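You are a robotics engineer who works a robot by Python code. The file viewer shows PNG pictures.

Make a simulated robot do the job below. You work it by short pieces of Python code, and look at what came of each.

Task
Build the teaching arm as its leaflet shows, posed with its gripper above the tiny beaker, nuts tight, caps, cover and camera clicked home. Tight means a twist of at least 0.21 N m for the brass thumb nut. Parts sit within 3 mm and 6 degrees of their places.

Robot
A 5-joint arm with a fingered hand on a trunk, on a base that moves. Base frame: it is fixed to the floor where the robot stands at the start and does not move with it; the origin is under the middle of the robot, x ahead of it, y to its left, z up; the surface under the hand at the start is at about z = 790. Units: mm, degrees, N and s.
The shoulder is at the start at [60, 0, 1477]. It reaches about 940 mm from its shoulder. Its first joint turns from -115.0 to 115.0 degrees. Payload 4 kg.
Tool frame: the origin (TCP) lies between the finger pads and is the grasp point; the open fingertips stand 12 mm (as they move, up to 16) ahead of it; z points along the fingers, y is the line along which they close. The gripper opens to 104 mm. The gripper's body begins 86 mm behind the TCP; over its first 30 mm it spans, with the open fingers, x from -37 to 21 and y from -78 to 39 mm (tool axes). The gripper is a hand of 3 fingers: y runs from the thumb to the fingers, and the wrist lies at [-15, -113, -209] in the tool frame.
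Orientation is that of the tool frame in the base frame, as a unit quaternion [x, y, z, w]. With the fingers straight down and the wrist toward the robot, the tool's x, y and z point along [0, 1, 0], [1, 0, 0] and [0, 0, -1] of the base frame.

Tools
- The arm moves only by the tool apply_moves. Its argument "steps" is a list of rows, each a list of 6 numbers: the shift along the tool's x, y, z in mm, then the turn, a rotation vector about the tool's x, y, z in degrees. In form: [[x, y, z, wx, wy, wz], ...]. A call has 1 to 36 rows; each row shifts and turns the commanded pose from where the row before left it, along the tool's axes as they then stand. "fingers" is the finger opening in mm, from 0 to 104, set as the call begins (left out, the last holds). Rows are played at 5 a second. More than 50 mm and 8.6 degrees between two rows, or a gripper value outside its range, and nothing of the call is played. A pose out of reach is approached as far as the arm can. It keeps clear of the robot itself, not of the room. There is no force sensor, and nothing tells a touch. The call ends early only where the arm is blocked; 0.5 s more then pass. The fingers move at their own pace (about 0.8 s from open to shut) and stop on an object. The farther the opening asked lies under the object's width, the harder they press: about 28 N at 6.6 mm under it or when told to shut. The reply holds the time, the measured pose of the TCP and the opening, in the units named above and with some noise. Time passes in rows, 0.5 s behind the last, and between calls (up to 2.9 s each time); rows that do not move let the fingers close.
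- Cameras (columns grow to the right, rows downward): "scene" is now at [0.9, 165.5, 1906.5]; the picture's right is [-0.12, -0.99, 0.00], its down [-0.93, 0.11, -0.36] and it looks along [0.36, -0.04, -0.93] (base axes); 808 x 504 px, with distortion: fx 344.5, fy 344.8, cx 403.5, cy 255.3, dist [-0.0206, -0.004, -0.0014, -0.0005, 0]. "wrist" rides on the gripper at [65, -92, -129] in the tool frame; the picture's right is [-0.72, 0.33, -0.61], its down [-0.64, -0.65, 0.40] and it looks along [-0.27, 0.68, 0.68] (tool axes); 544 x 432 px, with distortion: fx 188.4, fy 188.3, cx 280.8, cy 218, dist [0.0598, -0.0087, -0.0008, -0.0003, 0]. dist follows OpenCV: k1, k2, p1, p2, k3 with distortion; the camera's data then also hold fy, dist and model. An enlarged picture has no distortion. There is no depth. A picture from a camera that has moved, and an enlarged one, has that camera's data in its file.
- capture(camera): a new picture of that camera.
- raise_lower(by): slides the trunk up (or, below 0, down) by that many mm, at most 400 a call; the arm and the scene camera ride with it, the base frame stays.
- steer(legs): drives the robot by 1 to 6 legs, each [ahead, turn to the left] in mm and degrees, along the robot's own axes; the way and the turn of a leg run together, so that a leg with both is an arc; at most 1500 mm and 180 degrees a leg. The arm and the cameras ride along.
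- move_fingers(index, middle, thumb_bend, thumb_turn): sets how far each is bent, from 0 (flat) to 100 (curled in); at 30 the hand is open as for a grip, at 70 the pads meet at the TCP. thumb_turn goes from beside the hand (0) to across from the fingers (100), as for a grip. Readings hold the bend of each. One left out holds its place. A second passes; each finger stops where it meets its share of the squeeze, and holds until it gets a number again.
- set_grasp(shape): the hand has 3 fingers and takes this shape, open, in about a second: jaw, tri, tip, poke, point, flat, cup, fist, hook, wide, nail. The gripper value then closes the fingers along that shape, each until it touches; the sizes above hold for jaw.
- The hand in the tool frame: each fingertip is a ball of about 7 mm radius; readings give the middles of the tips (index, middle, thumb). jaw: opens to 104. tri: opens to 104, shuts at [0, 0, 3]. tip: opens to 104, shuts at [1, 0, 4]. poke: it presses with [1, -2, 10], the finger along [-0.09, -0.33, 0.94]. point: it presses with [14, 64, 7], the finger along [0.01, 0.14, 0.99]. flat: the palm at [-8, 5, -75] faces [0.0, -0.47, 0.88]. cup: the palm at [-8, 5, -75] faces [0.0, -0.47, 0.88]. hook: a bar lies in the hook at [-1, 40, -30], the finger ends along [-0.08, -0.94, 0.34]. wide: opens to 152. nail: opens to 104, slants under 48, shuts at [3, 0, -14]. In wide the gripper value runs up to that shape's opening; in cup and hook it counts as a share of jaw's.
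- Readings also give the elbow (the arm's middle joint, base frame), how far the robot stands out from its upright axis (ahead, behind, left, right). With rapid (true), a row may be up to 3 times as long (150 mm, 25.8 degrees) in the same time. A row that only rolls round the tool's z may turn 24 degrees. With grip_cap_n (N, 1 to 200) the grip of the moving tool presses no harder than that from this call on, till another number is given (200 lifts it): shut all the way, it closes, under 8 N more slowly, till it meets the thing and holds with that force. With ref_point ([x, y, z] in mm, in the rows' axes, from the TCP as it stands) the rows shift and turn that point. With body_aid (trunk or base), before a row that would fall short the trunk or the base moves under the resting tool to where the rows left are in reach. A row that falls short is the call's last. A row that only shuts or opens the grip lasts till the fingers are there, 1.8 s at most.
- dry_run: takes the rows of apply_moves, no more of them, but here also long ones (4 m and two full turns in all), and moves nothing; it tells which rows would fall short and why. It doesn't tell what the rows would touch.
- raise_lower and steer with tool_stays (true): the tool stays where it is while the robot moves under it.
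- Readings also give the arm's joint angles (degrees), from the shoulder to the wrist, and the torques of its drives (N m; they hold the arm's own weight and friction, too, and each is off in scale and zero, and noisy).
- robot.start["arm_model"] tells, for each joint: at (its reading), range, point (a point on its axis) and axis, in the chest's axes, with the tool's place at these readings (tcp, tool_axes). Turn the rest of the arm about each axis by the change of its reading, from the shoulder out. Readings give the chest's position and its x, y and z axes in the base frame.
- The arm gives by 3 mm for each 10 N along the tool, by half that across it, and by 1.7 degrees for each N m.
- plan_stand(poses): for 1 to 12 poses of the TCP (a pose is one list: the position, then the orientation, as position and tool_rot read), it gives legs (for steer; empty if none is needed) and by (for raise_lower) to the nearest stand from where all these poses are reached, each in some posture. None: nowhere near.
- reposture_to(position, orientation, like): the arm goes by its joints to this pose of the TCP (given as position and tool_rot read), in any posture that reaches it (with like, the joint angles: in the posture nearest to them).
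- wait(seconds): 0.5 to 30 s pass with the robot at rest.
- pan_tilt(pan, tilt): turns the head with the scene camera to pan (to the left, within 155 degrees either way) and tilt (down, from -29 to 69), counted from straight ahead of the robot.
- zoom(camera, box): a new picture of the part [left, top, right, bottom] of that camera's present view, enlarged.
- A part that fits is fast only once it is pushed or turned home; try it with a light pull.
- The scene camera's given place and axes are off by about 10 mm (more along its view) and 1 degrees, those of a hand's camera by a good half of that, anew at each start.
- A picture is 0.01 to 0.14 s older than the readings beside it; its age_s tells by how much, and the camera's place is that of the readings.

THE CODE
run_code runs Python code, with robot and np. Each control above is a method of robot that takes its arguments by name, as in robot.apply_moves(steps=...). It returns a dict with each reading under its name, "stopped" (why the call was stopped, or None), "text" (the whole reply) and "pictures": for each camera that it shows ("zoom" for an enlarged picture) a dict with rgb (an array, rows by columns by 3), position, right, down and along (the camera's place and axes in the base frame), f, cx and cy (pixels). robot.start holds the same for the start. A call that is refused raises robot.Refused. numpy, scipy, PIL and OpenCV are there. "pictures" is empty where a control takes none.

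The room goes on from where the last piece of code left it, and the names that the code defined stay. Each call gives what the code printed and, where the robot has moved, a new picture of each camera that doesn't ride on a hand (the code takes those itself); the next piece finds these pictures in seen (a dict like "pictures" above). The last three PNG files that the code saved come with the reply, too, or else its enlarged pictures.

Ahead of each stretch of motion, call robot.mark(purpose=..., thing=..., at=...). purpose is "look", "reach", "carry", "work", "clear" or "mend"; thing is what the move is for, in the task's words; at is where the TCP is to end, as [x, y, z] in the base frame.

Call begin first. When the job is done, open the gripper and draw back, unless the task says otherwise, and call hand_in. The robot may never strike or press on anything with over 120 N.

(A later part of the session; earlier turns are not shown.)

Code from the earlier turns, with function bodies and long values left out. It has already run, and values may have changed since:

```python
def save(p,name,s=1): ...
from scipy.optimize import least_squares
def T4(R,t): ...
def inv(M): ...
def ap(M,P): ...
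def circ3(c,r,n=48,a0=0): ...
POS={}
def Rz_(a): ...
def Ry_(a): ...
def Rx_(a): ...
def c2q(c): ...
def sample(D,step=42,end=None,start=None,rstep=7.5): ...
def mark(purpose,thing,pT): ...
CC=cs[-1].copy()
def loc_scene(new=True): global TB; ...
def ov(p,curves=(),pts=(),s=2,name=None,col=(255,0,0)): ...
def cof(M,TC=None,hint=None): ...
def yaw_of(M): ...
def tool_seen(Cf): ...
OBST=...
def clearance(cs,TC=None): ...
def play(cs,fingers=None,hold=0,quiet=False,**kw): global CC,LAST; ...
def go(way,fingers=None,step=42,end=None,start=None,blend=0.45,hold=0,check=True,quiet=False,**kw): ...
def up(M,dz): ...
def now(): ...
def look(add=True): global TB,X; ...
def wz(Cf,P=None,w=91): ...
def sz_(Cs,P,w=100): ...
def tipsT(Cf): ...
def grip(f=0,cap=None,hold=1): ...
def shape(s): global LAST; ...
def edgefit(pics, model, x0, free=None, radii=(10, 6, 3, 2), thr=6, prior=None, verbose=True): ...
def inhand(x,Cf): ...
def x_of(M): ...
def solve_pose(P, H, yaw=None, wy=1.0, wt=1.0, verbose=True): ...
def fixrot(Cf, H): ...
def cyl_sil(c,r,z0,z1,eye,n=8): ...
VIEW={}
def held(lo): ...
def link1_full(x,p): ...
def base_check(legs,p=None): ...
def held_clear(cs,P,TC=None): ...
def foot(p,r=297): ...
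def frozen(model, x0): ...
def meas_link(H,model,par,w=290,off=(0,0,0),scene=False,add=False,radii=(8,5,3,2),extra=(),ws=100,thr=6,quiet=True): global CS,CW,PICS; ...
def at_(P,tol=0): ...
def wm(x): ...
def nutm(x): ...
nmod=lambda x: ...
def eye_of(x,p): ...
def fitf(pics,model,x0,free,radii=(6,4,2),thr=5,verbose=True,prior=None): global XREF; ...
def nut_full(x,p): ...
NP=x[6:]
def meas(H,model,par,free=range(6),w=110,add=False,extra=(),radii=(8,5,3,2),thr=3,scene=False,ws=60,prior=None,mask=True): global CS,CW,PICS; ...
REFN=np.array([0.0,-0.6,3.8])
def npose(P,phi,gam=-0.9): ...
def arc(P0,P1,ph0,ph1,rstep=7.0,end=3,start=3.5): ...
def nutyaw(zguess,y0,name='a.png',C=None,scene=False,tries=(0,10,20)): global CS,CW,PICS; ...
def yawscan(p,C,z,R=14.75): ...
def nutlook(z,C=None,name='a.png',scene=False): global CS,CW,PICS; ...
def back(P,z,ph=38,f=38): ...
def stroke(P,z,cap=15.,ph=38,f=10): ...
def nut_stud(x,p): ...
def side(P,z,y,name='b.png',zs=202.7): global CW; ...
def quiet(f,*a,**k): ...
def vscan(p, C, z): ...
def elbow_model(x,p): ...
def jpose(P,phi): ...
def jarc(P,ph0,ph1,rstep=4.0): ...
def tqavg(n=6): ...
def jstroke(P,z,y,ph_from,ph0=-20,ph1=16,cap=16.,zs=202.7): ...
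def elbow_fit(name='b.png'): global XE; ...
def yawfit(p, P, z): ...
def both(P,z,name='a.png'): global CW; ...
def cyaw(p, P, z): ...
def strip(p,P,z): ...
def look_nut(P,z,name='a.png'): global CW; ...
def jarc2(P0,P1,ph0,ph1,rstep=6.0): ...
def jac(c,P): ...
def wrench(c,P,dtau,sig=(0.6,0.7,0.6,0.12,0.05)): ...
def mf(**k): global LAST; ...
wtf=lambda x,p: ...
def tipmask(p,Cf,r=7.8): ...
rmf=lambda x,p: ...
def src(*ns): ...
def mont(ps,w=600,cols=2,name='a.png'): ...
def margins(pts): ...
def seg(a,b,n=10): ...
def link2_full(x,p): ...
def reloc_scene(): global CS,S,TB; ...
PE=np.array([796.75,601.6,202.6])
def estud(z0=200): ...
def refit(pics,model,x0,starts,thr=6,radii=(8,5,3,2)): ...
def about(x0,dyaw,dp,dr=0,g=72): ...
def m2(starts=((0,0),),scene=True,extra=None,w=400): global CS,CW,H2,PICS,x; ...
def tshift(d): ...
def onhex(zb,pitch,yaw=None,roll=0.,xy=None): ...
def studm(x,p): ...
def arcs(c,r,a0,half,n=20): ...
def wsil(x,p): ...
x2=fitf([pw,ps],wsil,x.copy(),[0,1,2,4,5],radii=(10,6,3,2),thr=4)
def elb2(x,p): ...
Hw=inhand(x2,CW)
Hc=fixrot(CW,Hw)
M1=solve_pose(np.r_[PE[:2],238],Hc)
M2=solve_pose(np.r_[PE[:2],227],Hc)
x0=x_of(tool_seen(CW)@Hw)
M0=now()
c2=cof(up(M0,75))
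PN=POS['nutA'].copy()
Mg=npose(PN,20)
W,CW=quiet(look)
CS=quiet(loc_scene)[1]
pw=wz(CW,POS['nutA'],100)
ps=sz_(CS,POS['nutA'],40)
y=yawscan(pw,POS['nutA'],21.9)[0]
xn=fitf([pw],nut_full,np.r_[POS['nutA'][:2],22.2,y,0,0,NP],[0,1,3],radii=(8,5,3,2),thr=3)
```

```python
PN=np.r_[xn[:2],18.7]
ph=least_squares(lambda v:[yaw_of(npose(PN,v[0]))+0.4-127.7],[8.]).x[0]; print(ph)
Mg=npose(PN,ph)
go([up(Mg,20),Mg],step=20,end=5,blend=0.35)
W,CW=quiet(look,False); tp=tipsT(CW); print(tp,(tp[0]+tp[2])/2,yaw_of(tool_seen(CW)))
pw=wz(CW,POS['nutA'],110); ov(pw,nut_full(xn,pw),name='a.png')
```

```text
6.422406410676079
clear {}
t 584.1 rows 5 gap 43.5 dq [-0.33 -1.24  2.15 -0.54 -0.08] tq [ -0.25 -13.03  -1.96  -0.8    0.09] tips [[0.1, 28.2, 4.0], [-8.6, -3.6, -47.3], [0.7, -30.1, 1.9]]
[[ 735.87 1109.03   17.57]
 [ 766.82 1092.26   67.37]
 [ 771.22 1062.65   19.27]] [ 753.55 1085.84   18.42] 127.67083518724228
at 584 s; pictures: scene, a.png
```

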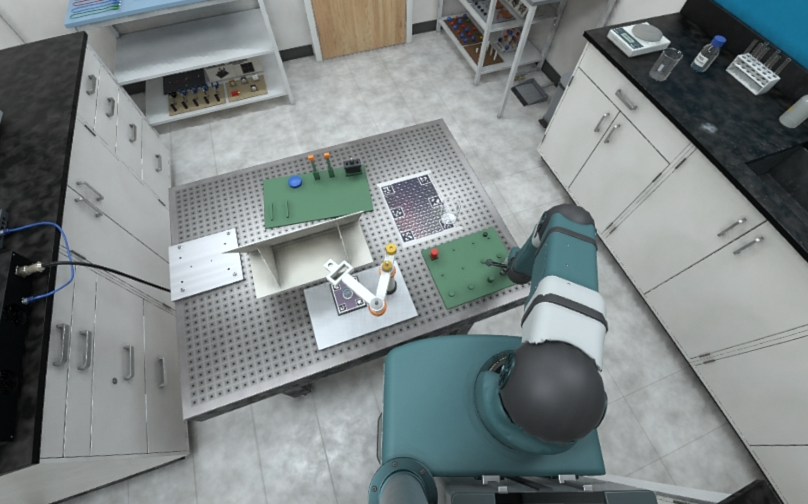

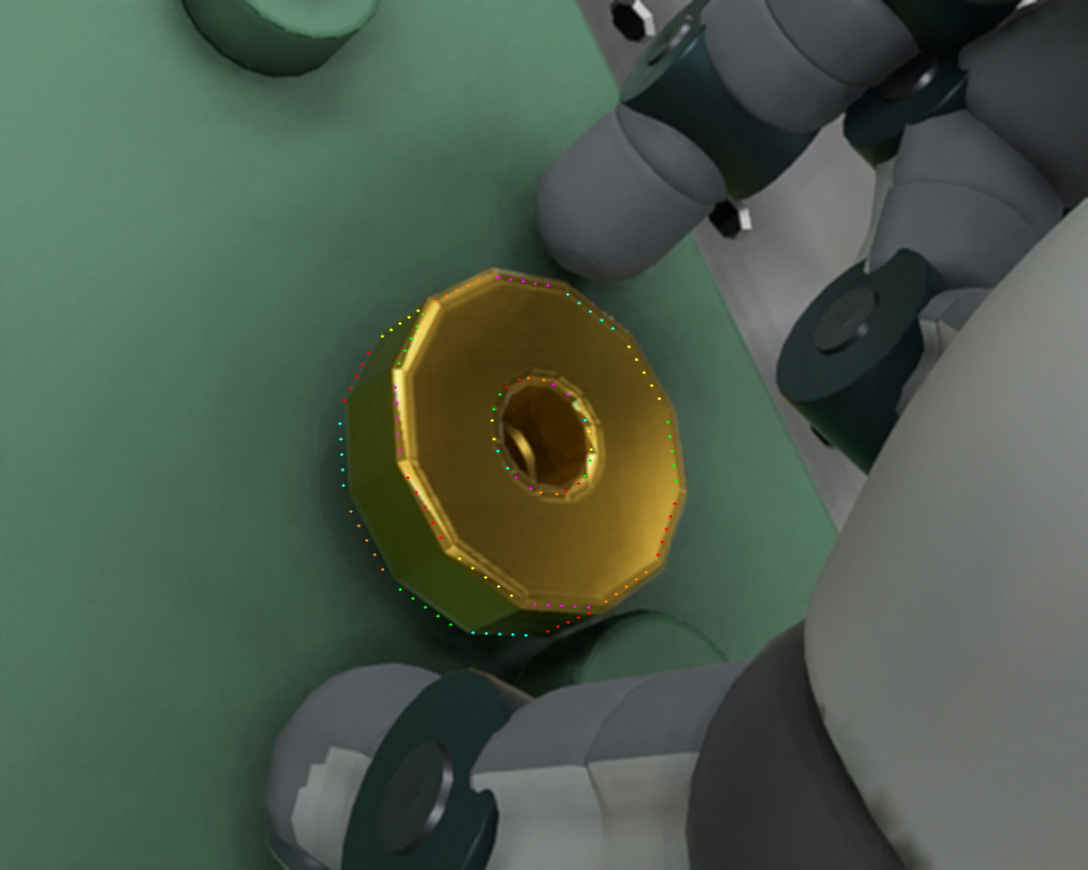

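```python
pw['mask']=tipmask(pw,CW)
xn=fitf([pw],nut_full,xn,[0,1,3],radii=(8,5,3,2),thr=3); print(ap(now(),REFN))
Mg=npose(np.r_[xn[:2],18.4],ph)
play([CC,cof(Mg)],fingers=10,hold=4,grip_cap_n=14.)
Hn=inv(now())@T4(Rz_(xn[3]),xn[:3])
mark('carry','brass thumb nut',[797,603,220])
go([up(now(),34)],step=14,start=4,end=10); held(18)
xx,Hn=quiet(meas,Hn,nut_full,NP,free=[0,1,2,3,4,5])
```

```text
fit [ 754.03 1087.76   22.2    18.79    0.      0.     14.52   14.49    5.08    9.09] inl 74 / 119 sd [0.03 0.03 0.55]
[ 753.54 1086.33   17.53]
t 585.6 rows 5 gap 22.7 dq [-0.28 -1.4   2.36 -0.49 -0.18] tq [ -0.16 -13.4   -2.24  -0.81   0.1 ] tips [[1.7, 17.0, 3.4], [-9.5, -2.7, -53.9], [0.8, -20.1, 3.0]]
clear {}
t 586.9 rows 4 gap 21.5 dq [-0.28 -1.34  1.99 -0.29 -0.18] tq [ -0.61 -13.27  -2.07  -0.75   0.1 ] tips [[1.7, 17.0, 3.4], [-9.0, -1.5, -57.6], [0.8, -20.1, 3.0]]
fit [ 753.65 1089.15   55.67   27.85    4.13    0.45   14.52   14.49    5.08    9.09] inl 60 / 124 sd [0.04 0.17 0.23 0.63 0.36 0.37]
in hand [  0.11  -0.29   1.77   9.3   -4.65 174.25]
at 587 s; pictures: scene, a.png
```

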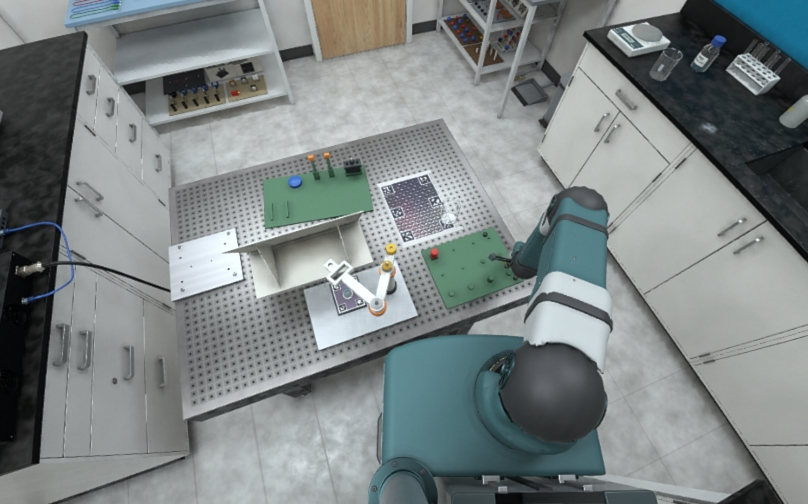

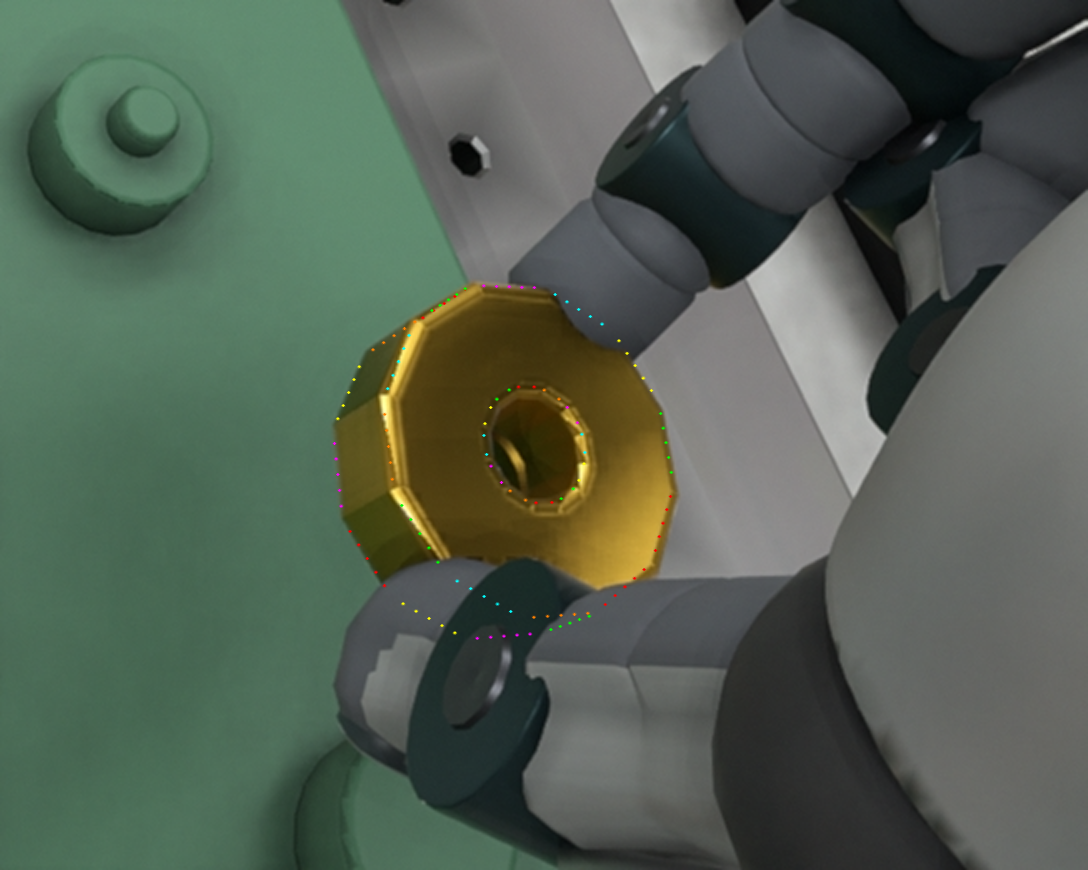

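```python
M=solve_pose(np.r_[PE[:2],251.],Hn)
c1=CC.copy(); c1[2]+=170; c1[1]-=30; c1[0]+=8
c2=cof(up(M,35)); c2[0]-=7
go([c1,c2,M],step=36,start=12,end=7); held(18)
xx,Hn=quiet(meas,Hn,nut_full,NP,free=[0,1,2,3,4,5],scene=True,ws=40,extra=estud()[:1],add=True)
```

```text
part [797.1 603.  251.   88.   -0.   -0. ] hand tilt [6.43 3.64]
clear {'link1': (65, 'palm'), 'link2': (88, 'palm')}
t 591.2 rows 19 gap 21.5 dq [-0.52 -1.76  0.98  1.06  0.71] tq [ -0.83 -11.17   0.63  -0.77   0.13] tips [[1.7, 17.0, 3.4], [-9.0, -1.5, -57.6], [0.1, -20.5, 1.7]]
fit [797.01 601.26 256.26  87.11  -1.81   1.23  14.52  14.49   5.08   9.09] inl 103 / 243 sd [0.05 0.03 0.1  0.49 0.35 0.32]
in hand [  1.7   -1.03  -0.36  10.39  -3.26 175.38]
at 591 s; pictures: scene, a.png, b.png
```

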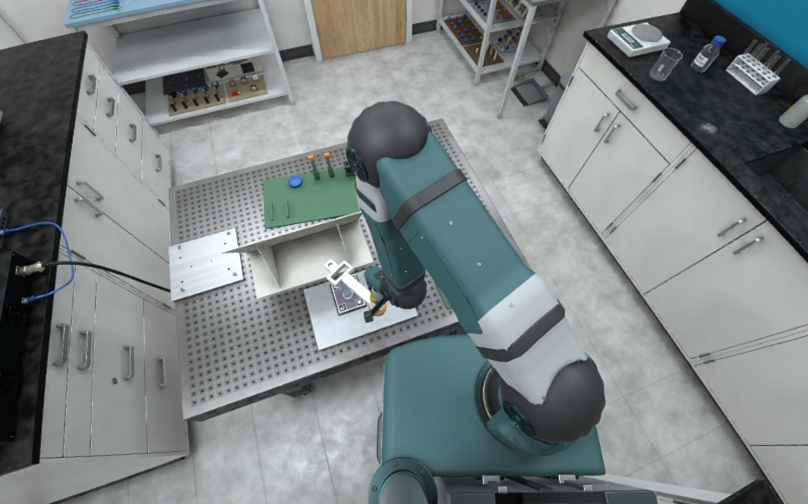

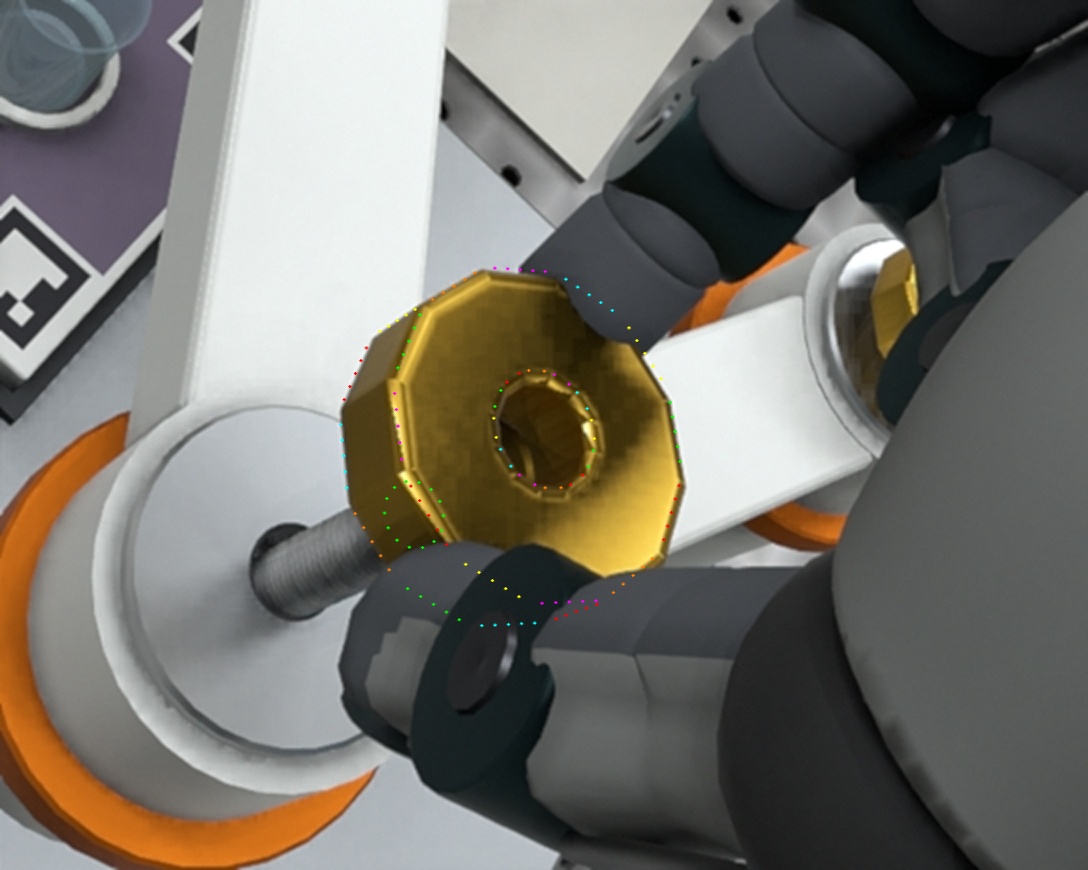

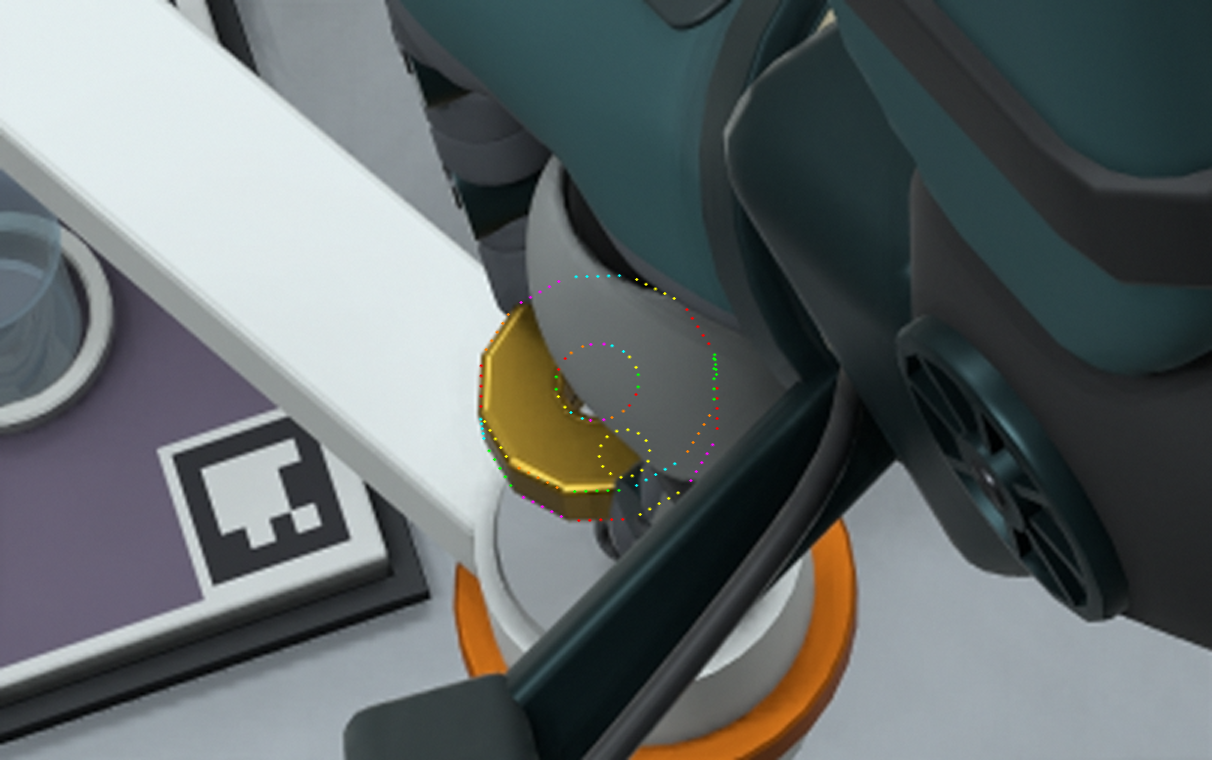

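```python
pw=PICS[0]
xe2=edgefit([pw],lambda x,p: cyl_sil(x[:2],3.95,208,216,np.array(p['position']),12),np.r_[PE[:2],0],free=[0,1],radii=(8,4,2),thr=4,prior=[.5,.5,1])
xx[4]*=0.6; xx[5]*=0.6; Hn=inhand(xx,CW); Hc=fixrot(CW,Hn)
M1=solve_pose(np.r_[xe2[:2],248],Hc); M2=solve_pose(np.r_[xe2[:2],238],Hc)
go([M1,M2],step=4,start=3,end=2.5,blend=0.3); held(18)
xx,Hn2=quiet(meas,Hn,nut_full,NP,free=[0,1,2,3,4,5],scene=True,ws=40,extra=estud()[:1])
```

```text
fit [797.14 603.6    0.  ] inl 23 / 24 sd [0.23 0.12]
part [797.14 603.6  248.    88.48  -0.     0.  ] hand tilt [5.51 2.71]
part [797.14 603.6  238.    88.48  -0.     0.  ] hand tilt [5.51 2.71]
clear {'post': (117, 'palm'), 'link1': (51, 'palm'), 'link2': (73, 'palm')}
t 592.7 rows 5 gap 21.5 dq [-0.6  -1.49  0.98  0.77  0.38] tq [ -0.95 -10.47   0.49  -0.74   0.14] tips [[1.7, 17.0, 3.4], [-9.0, -1.5, -57.6], [0.1, -20.5, 1.7]]
fit [797.51 603.78 236.85  88.93  -0.5    0.42  14.52  14.49   5.08   9.09] inl 104 / 243 sd [0.06 0.03 0.11 0.49 0.37 0.28]
in hand [  1.65  -1.    -0.26  10.18  -3.37 175.39]
at 593 s; pictures: scene, a.png, b.png
```

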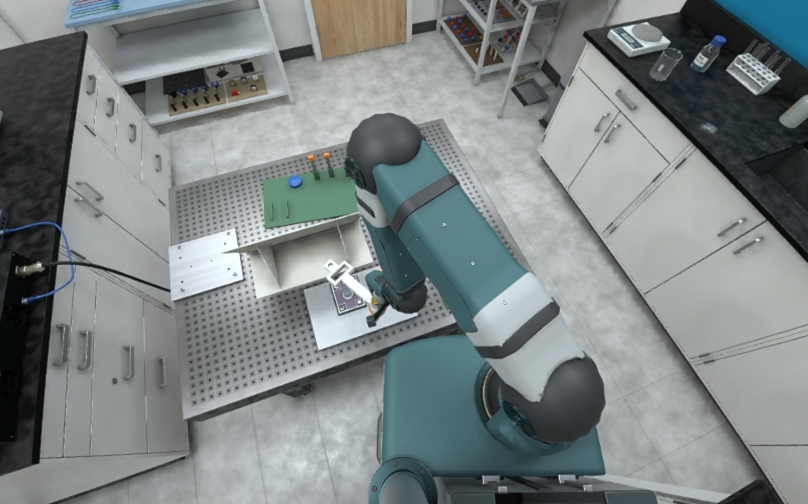

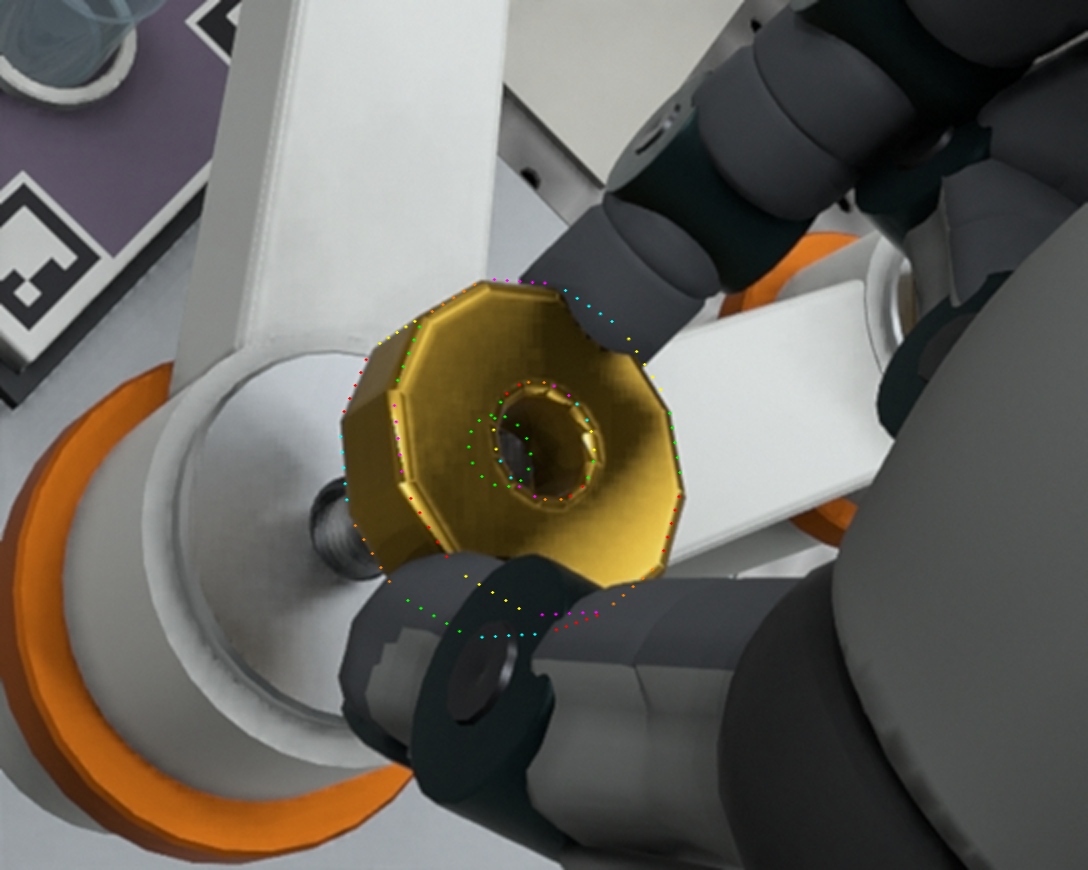

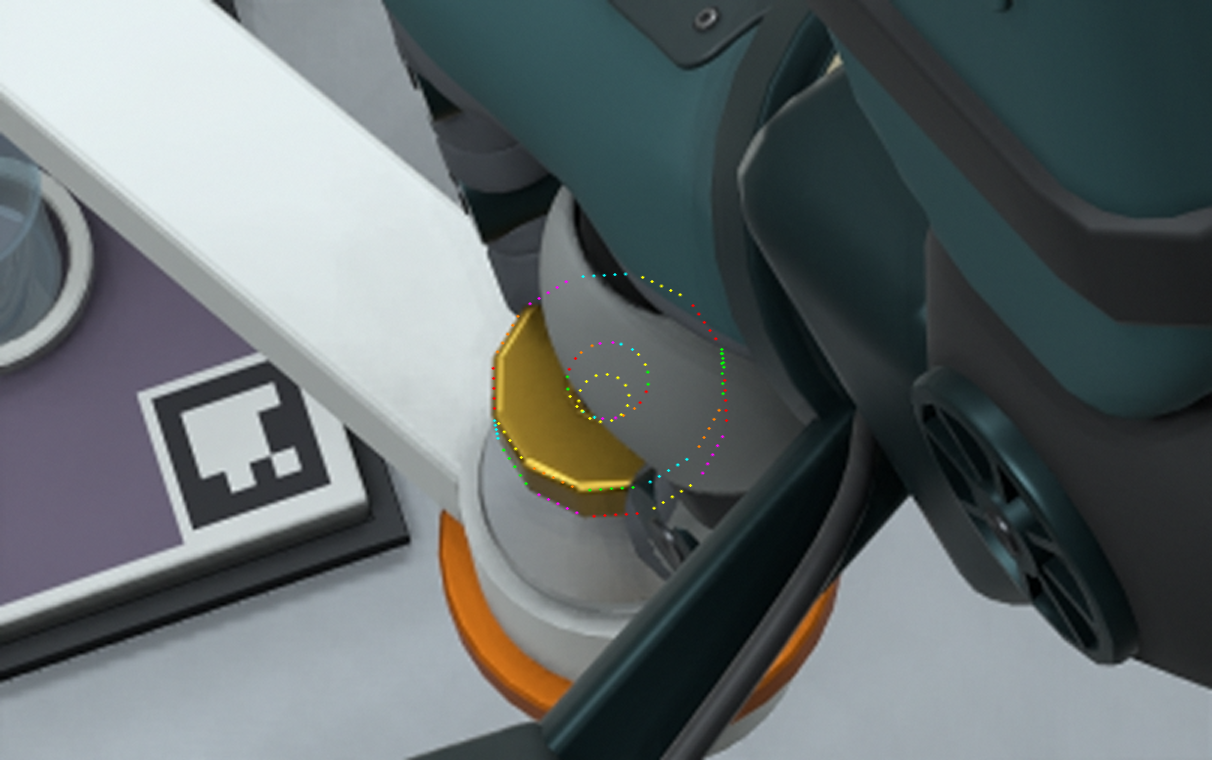

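```python
PE[:2]=[797.2,603.5]
go([tshift([-0.2,-0.1,-14.6])],step=4,start=3,end=1.5); held(18)
xx,Hn2=quiet(meas,Hn2,nut_full,NP,free=[0,1,2,3,4,5],scene=True,ws=40,extra=estud()[:1]); print(ap(now(),REFN))
xs=quiet(side,PE,xx[2],xx[3],zs=230.4,name='c.png')
```

```text
clear {'post': (106, 'palm'), 'link1': (36, 'palm'), 'link2': (58, 'palm')}
t 594.3 rows 5 gap 22.5 dq [-0.8  -1.48  1.07  0.48  0.48] tq [ -0.92 -10.63   1.68  -0.46   0.09] tips [[1.7, 17.0, 3.4], [-9.0, -1.5, -57.6], [0.9, -19.8, 2.1]]
fit [797.57 603.08 222.38  89.35  -1.99  -2.51  14.52  14.49   5.08   9.09] inl 99 / 243 sd [0.06 0.03 0.1  0.56 0.35 0.29]
in hand [  1.07  -0.81  -0.28   9.95  -1.79 172.35]
[797.45 603.74 218.2 ]
side: nut z 221.66 stud over nut 8.54 tips mid [798.34 602.7  219.42]
at 594 s; pictures: scene, a.png, b.png, c.png
```

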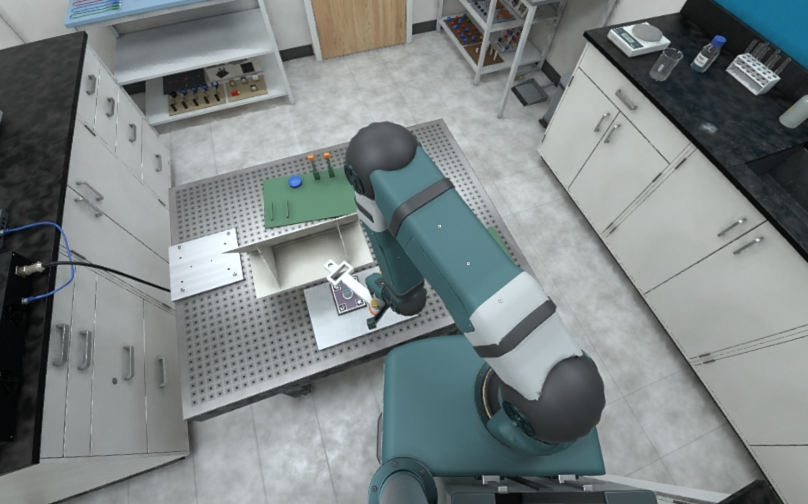

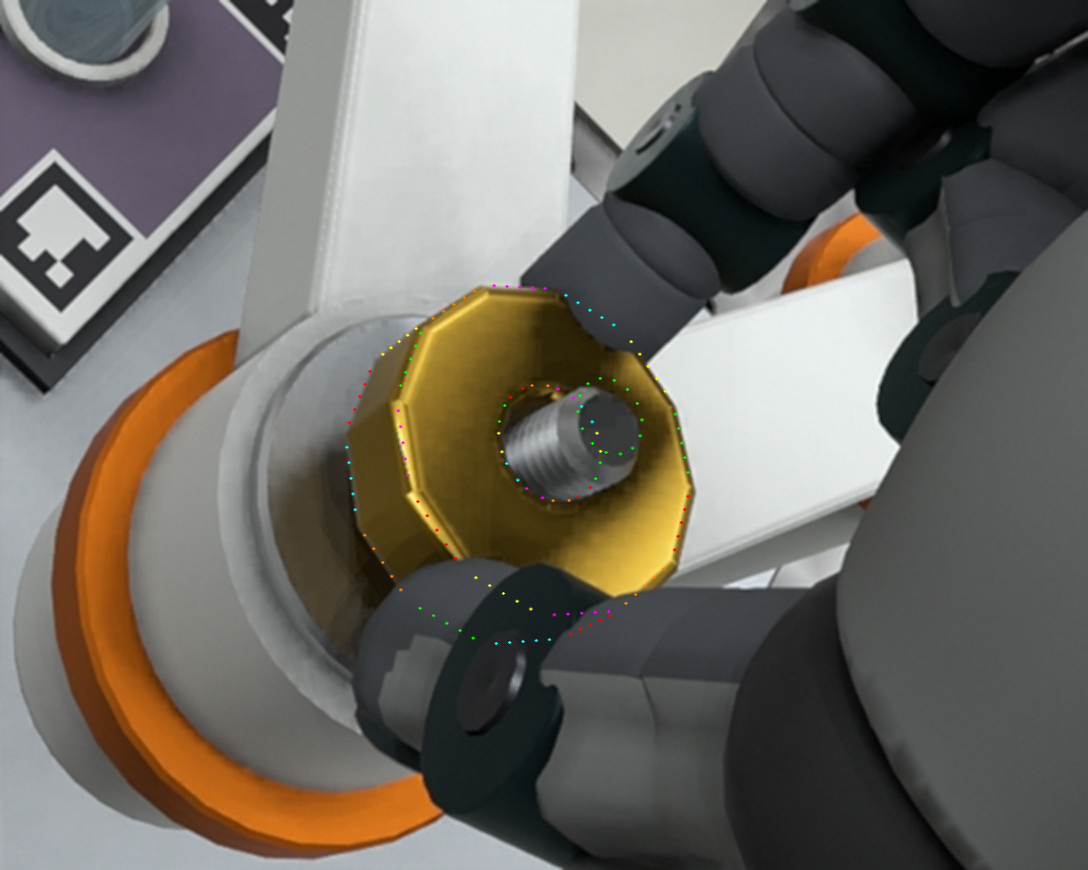

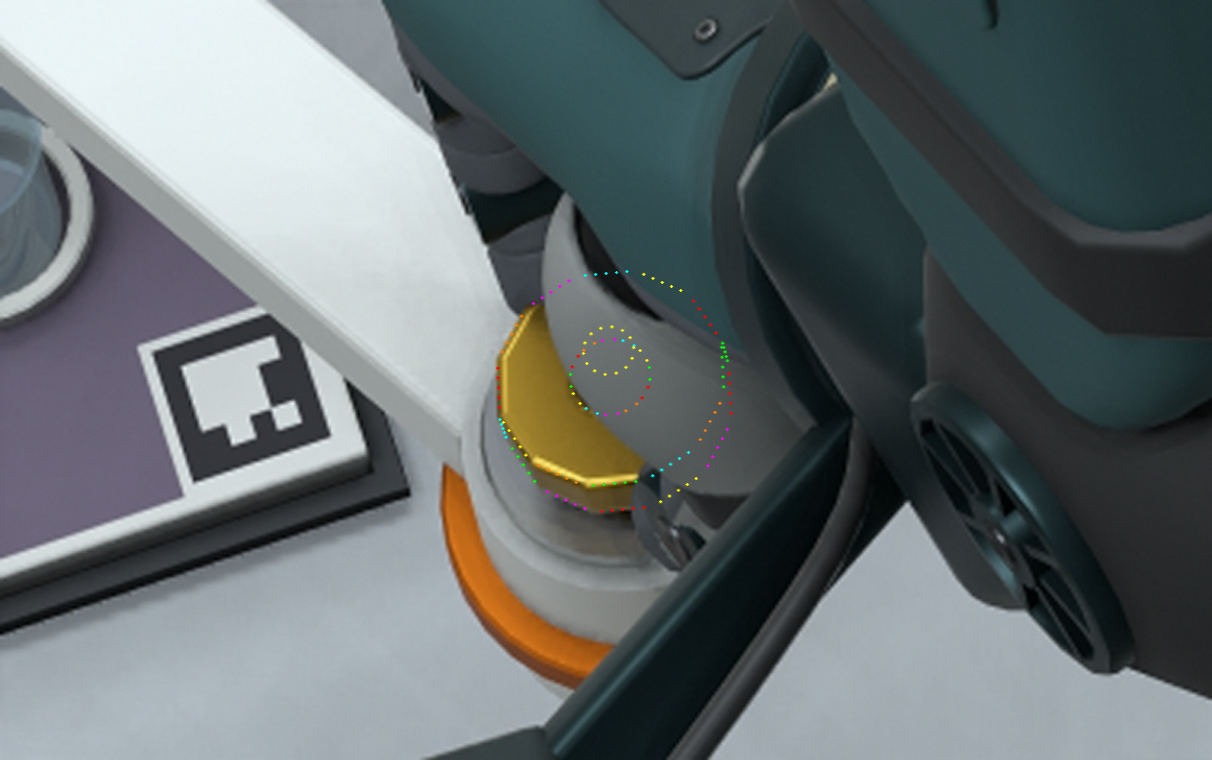

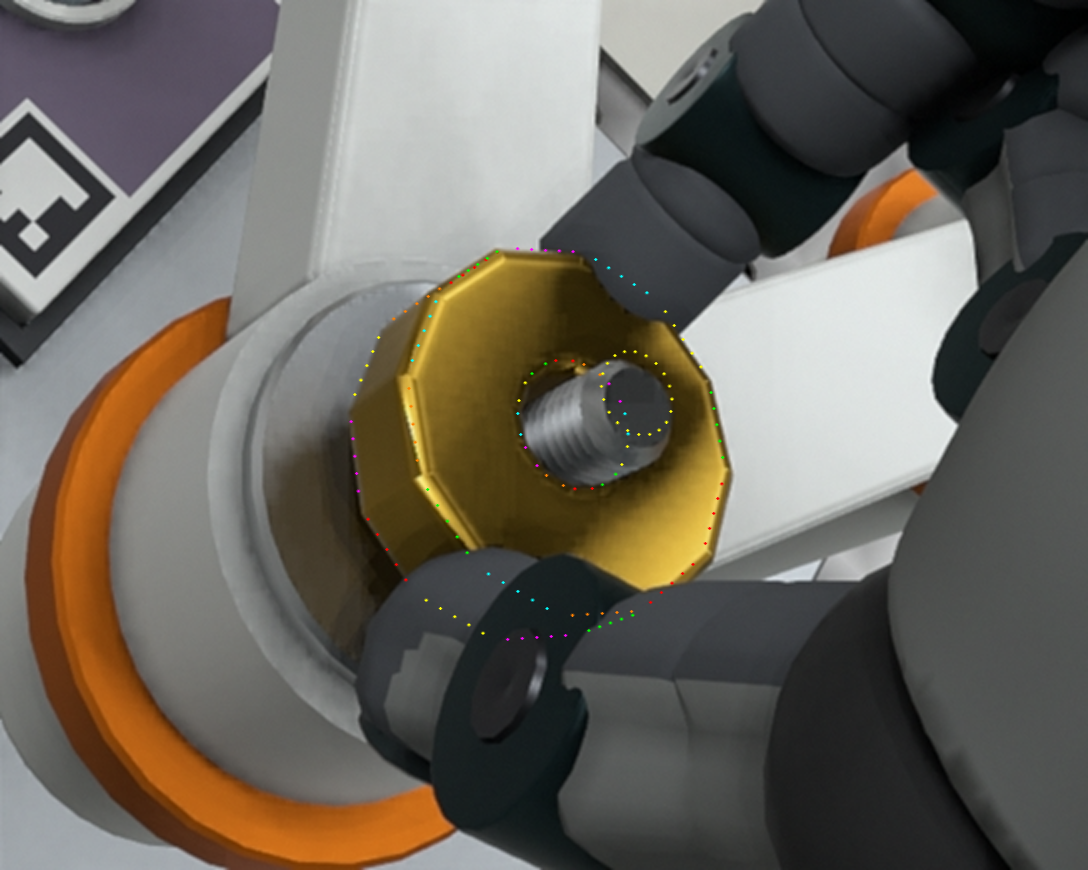

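```python
p=VIEW['nutside'][-1]
xt=edgefit([p],lambda x: [circ3([x[0],x[1],x[2]],3.0,20)],[797.4,604.0,230.3],free=[0,1],radii=(8,5,3),thr=3)
PNE=np.array([797.4,603.9])
for ph_ in (-38,0,38):
    c=cof(npose(np.r_[PNE,217.5],ph_)); print(ph_,c,c2q(c),clearance([c]))
OB2={k:OBST[k] for k in ('link1','link2')}
mark('work','brass thumb nut',np.r_[PNE,221])
P0=ap(now(),REFN); P1=np.r_[PNE,217.6]
D=np.array([cof(npose(P0+(P1-P0)*t,5.5+(38-5.5)*t,2.7-2.0*t)) for t in np.linspace(0,1,80)]); D+=np.outer(np.clip(1-np.linspace(0,1,80)*4,0,1),CC-D[0])
h0=yaw_of(now()); play(sample(D,42,3*42/7.5,3.5*42/7.5,6.0),hold=1); print('hand turned',h0-yaw_of(now()))
xs=quiet(side,PE,222,xx[3]-(h0-yaw_of(now())),zs=230.4,name='c.png')
```

```text
fit [798.12 604.18 230.3 ] inl 18 / 20 sd [0.04 0.04]
-38 [  43.44  205.76 -302.45  128.3   -51.67] [-43.44  79.04 129.14 -79.88 -51.67] {'link1': (36, 'palm'), 'link2': (50, 'palm')}
0 [  37.94  254.69 -266.58  142.1    -0.  ] [-37.94  69.88 128.58 -56.36  -0.  ] {'post': (115, 'palm'), 'link1': (35, 'palm'), 'link2': (59, 'palm')}
38 [  34.21  189.57 -321.04  128.3    51.67] [-34.21  83.44 127.78 -82.92  51.67] {'post': (107, 'palm'), 'link1': (40, 'palm'), 'link2': (47, 'palm')}
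t 596.9 rows 11 gap 22.3 dq [-0.63 -1.37  1.36  0.26  0.43] tq [ 0.42 -9.96  2.36 -0.56  0.03] tips [[1.7, 17.0, 3.4], [-9.0, -1.5, -57.6], [0.4, -20.1, 3.0]]
hand turned 34.69536819941723
side: nut z 221.37 stud over nut 7.31 tips mid [798.06 604.37 218.66]
at 597 s; pictures: scene, c.png
```

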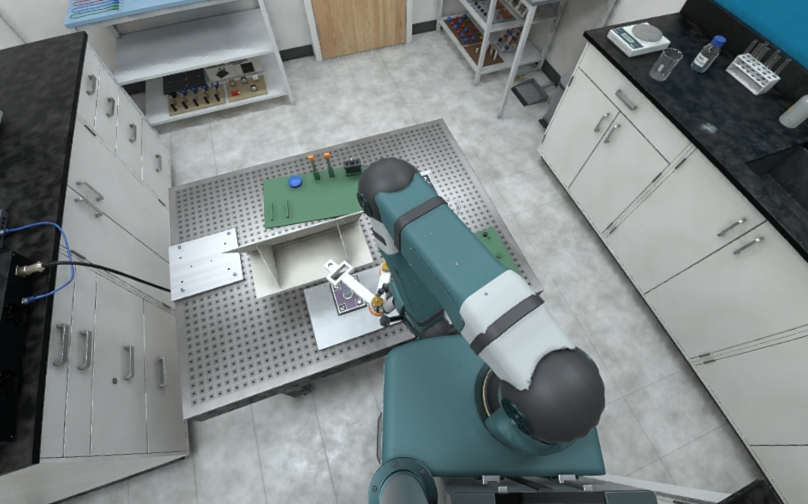

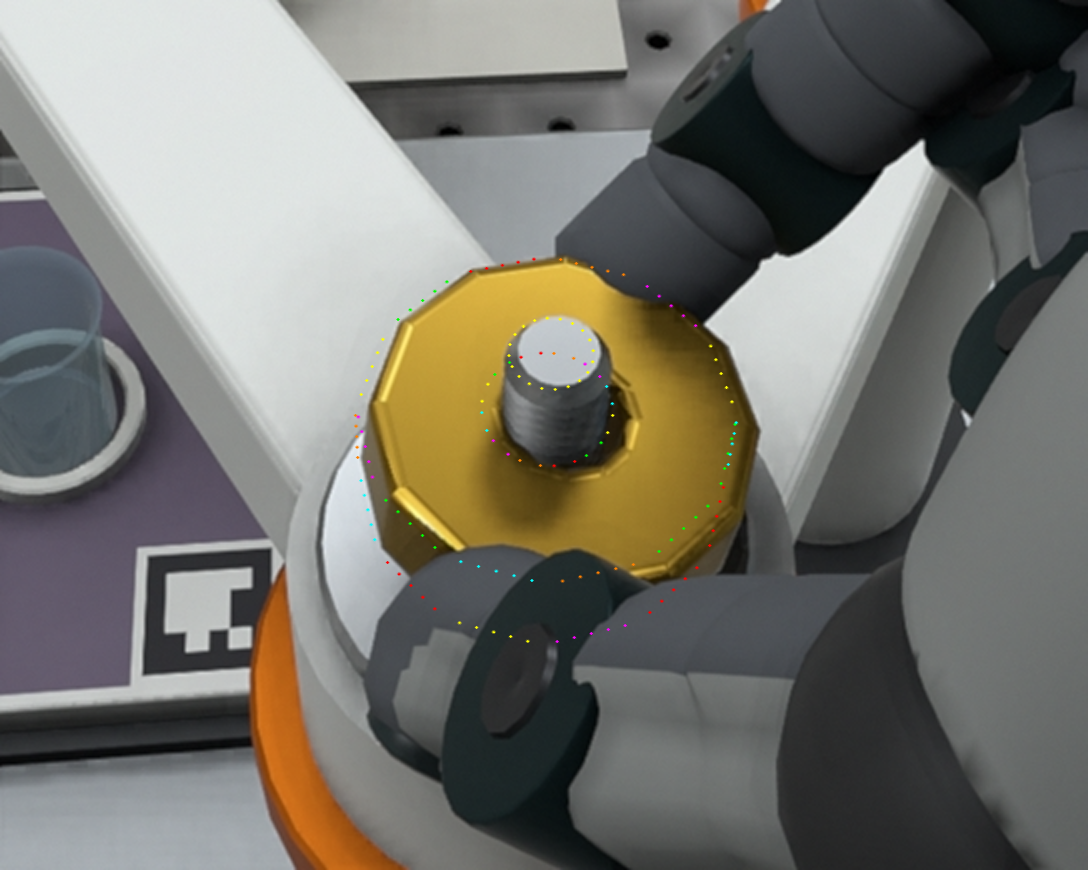

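```python
CS=quiet(loc_scene)[1]
pw=VIEW['nutside'][-1]; ps=sz_(CS,np.r_[PE[:2],222],40)
for p in (pw,ps): p['mask']=tipmask(p,CW)
x0=np.r_[PE[0]+1,PE[1]+1,222,xx[3]-34.7,0,0,NP]
xx2=fitf([pw,ps],nut_full,x0,range(6),radii=(12,8,5,3,2),thr=3)
ov(pw,nut_full(xx2,pw),name='a.png'); ov(ps,nut_full(xx2,ps)+estud()[:1],s=1.5,name='b.png')
print((Rz_(xx2[3])@Rx_(xx2[4])@Ry_(xx2[5]))[:,2])
```

```text
fit [799.3  604.63 224.8   55.24  -5.33   2.91  14.52  14.49   5.08   9.09] inl 102 / 238 sd [0.08 0.02 0.17 0.52 0.36 0.26]
[-0.05  0.09  0.99]
at 597 s; pictures: a.png, b.png
```

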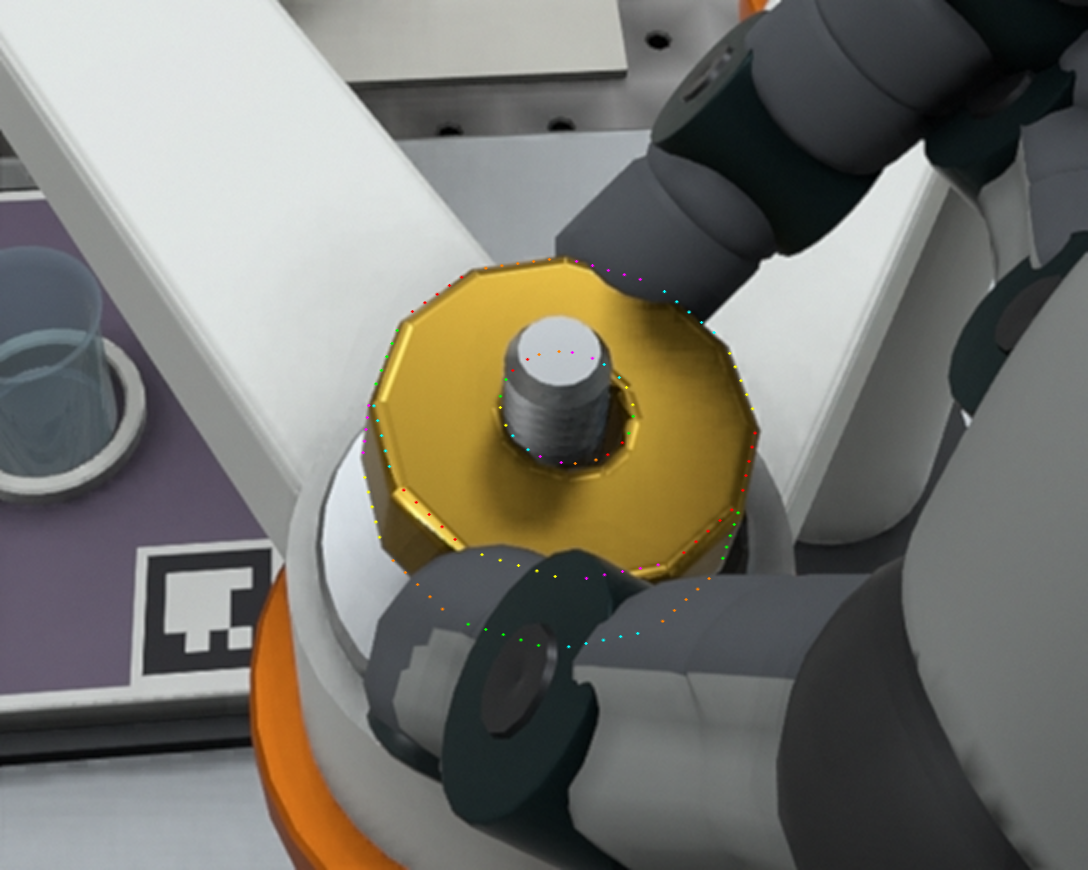

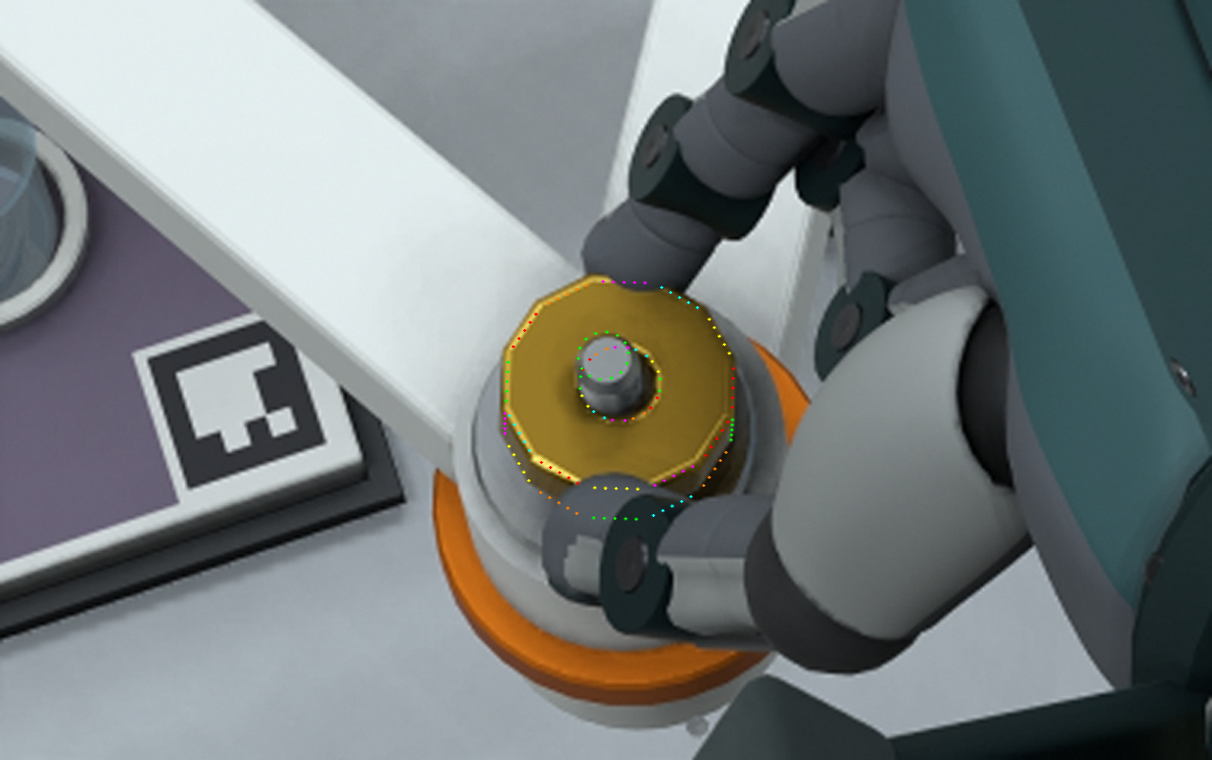

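```python
PNE=np.array([797.6,603.8])
back(PNE,217.6)
CS=quiet(loc_scene)[1]
def sideE(z=222.,y=None,name='c.png'):
    global CW
    W,CW=quiet(look,False); p=wz(CW,np.r_[PNE,z-4],100); p['mask']=tipmask(p,CW); VIEW['nutside'].append(p)
    xt=edgefit([p],lambda x: cyl_sil(x[:2],3.95,z+1.5,228,np.array(p['position']),12)+[circ3(x[:3],3.0,20)],np.r_[PNE,230.3],free=[0,1,2],radii=(12,8,5,3),thr=3,prior=[.5,.5,1.5],verbose=False)
    ys=vscan(p,xt,z) if y is None else (y,0)
    x=fitf([p],nut_full,np.r_[xt[:2],z,ys[0],0,0,NP],[2,3],radii=(10,8,5,3),thr=3,verbose=False)
    ov(p,nut_full(x,p)+[circ3(xt[:3],3.0,20)],name=name); tp=tipsT(CW)
    print('stud',xt,'nut z %.2f yaw %.1f over %.2f'%(x[2],x[3],xt[2]-x[2]),ys,'ref',ap(now(),REFN),'tips',(tp[0]+tp[2])/2); return x,xt
xs,xt=sideE()
```

```text
stud [795.89 603.84 229.65] nut z 220.00 yaw 23.0 over 9.65 (np.float64(26.0), np.float64(0.74)) ref [797.53 603.58 216.47] tips [798.18 602.95 216.44]
at 602 s; pictures: scene, c.png
```

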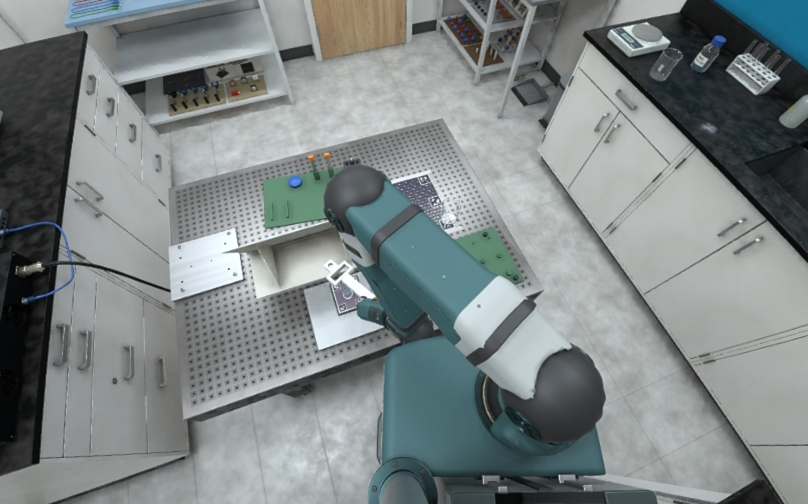

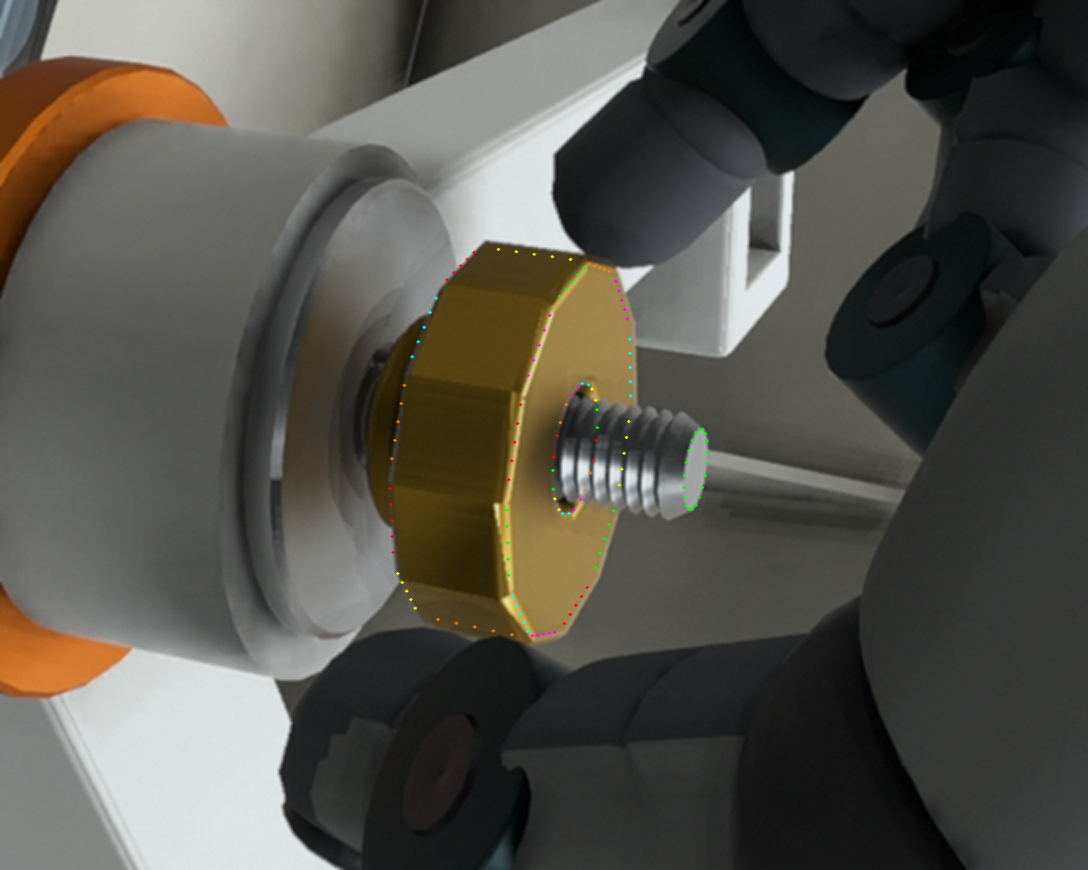

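```python
PNE=np.array([797.2,603.6])
def cyc(z,cap=15.):
    play([CC,cof(npose(np.r_[PNE,z],-38))],fingers=10,hold=1,quiet=True,grip_cap_n=float(cap)); h0=yaw_of(now())
    play(arc(ap(now(),REFN),np.r_[PNE,z-0.3],-38,38),hold=1); print('hand turned %.1f'%((h0-yaw_of(now()))%360))
cyc(215.9)
W,CW=quiet(look,False); p=wz(CW,np.r_[PNE,216],100); save(p,'a.png',2)
back(PNE,215.6); xs,xt=sideE(220.)
```

```text
t 607.2 rows 19 gap 24.9 dq [-0.69 -1.61  1.4   0.81  0.33] tq [  1.57 -10.24   1.78  -1.14   0.13] tips [[0.7, 18.3, 2.0], [-9.4, -2.7, -58.6], [0.4, -19.9, 2.2]]
hand turned 86.8
stud [796.98 603.65 230.07] nut z 220.35 yaw 1.2 over 9.72 (np.float64(2.5), np.float64(0.89)) ref [798.28 604.07 215.19] tips [798.18 603.67 215.44]
at 612 s; pictures: scene, a.png, c.png
```

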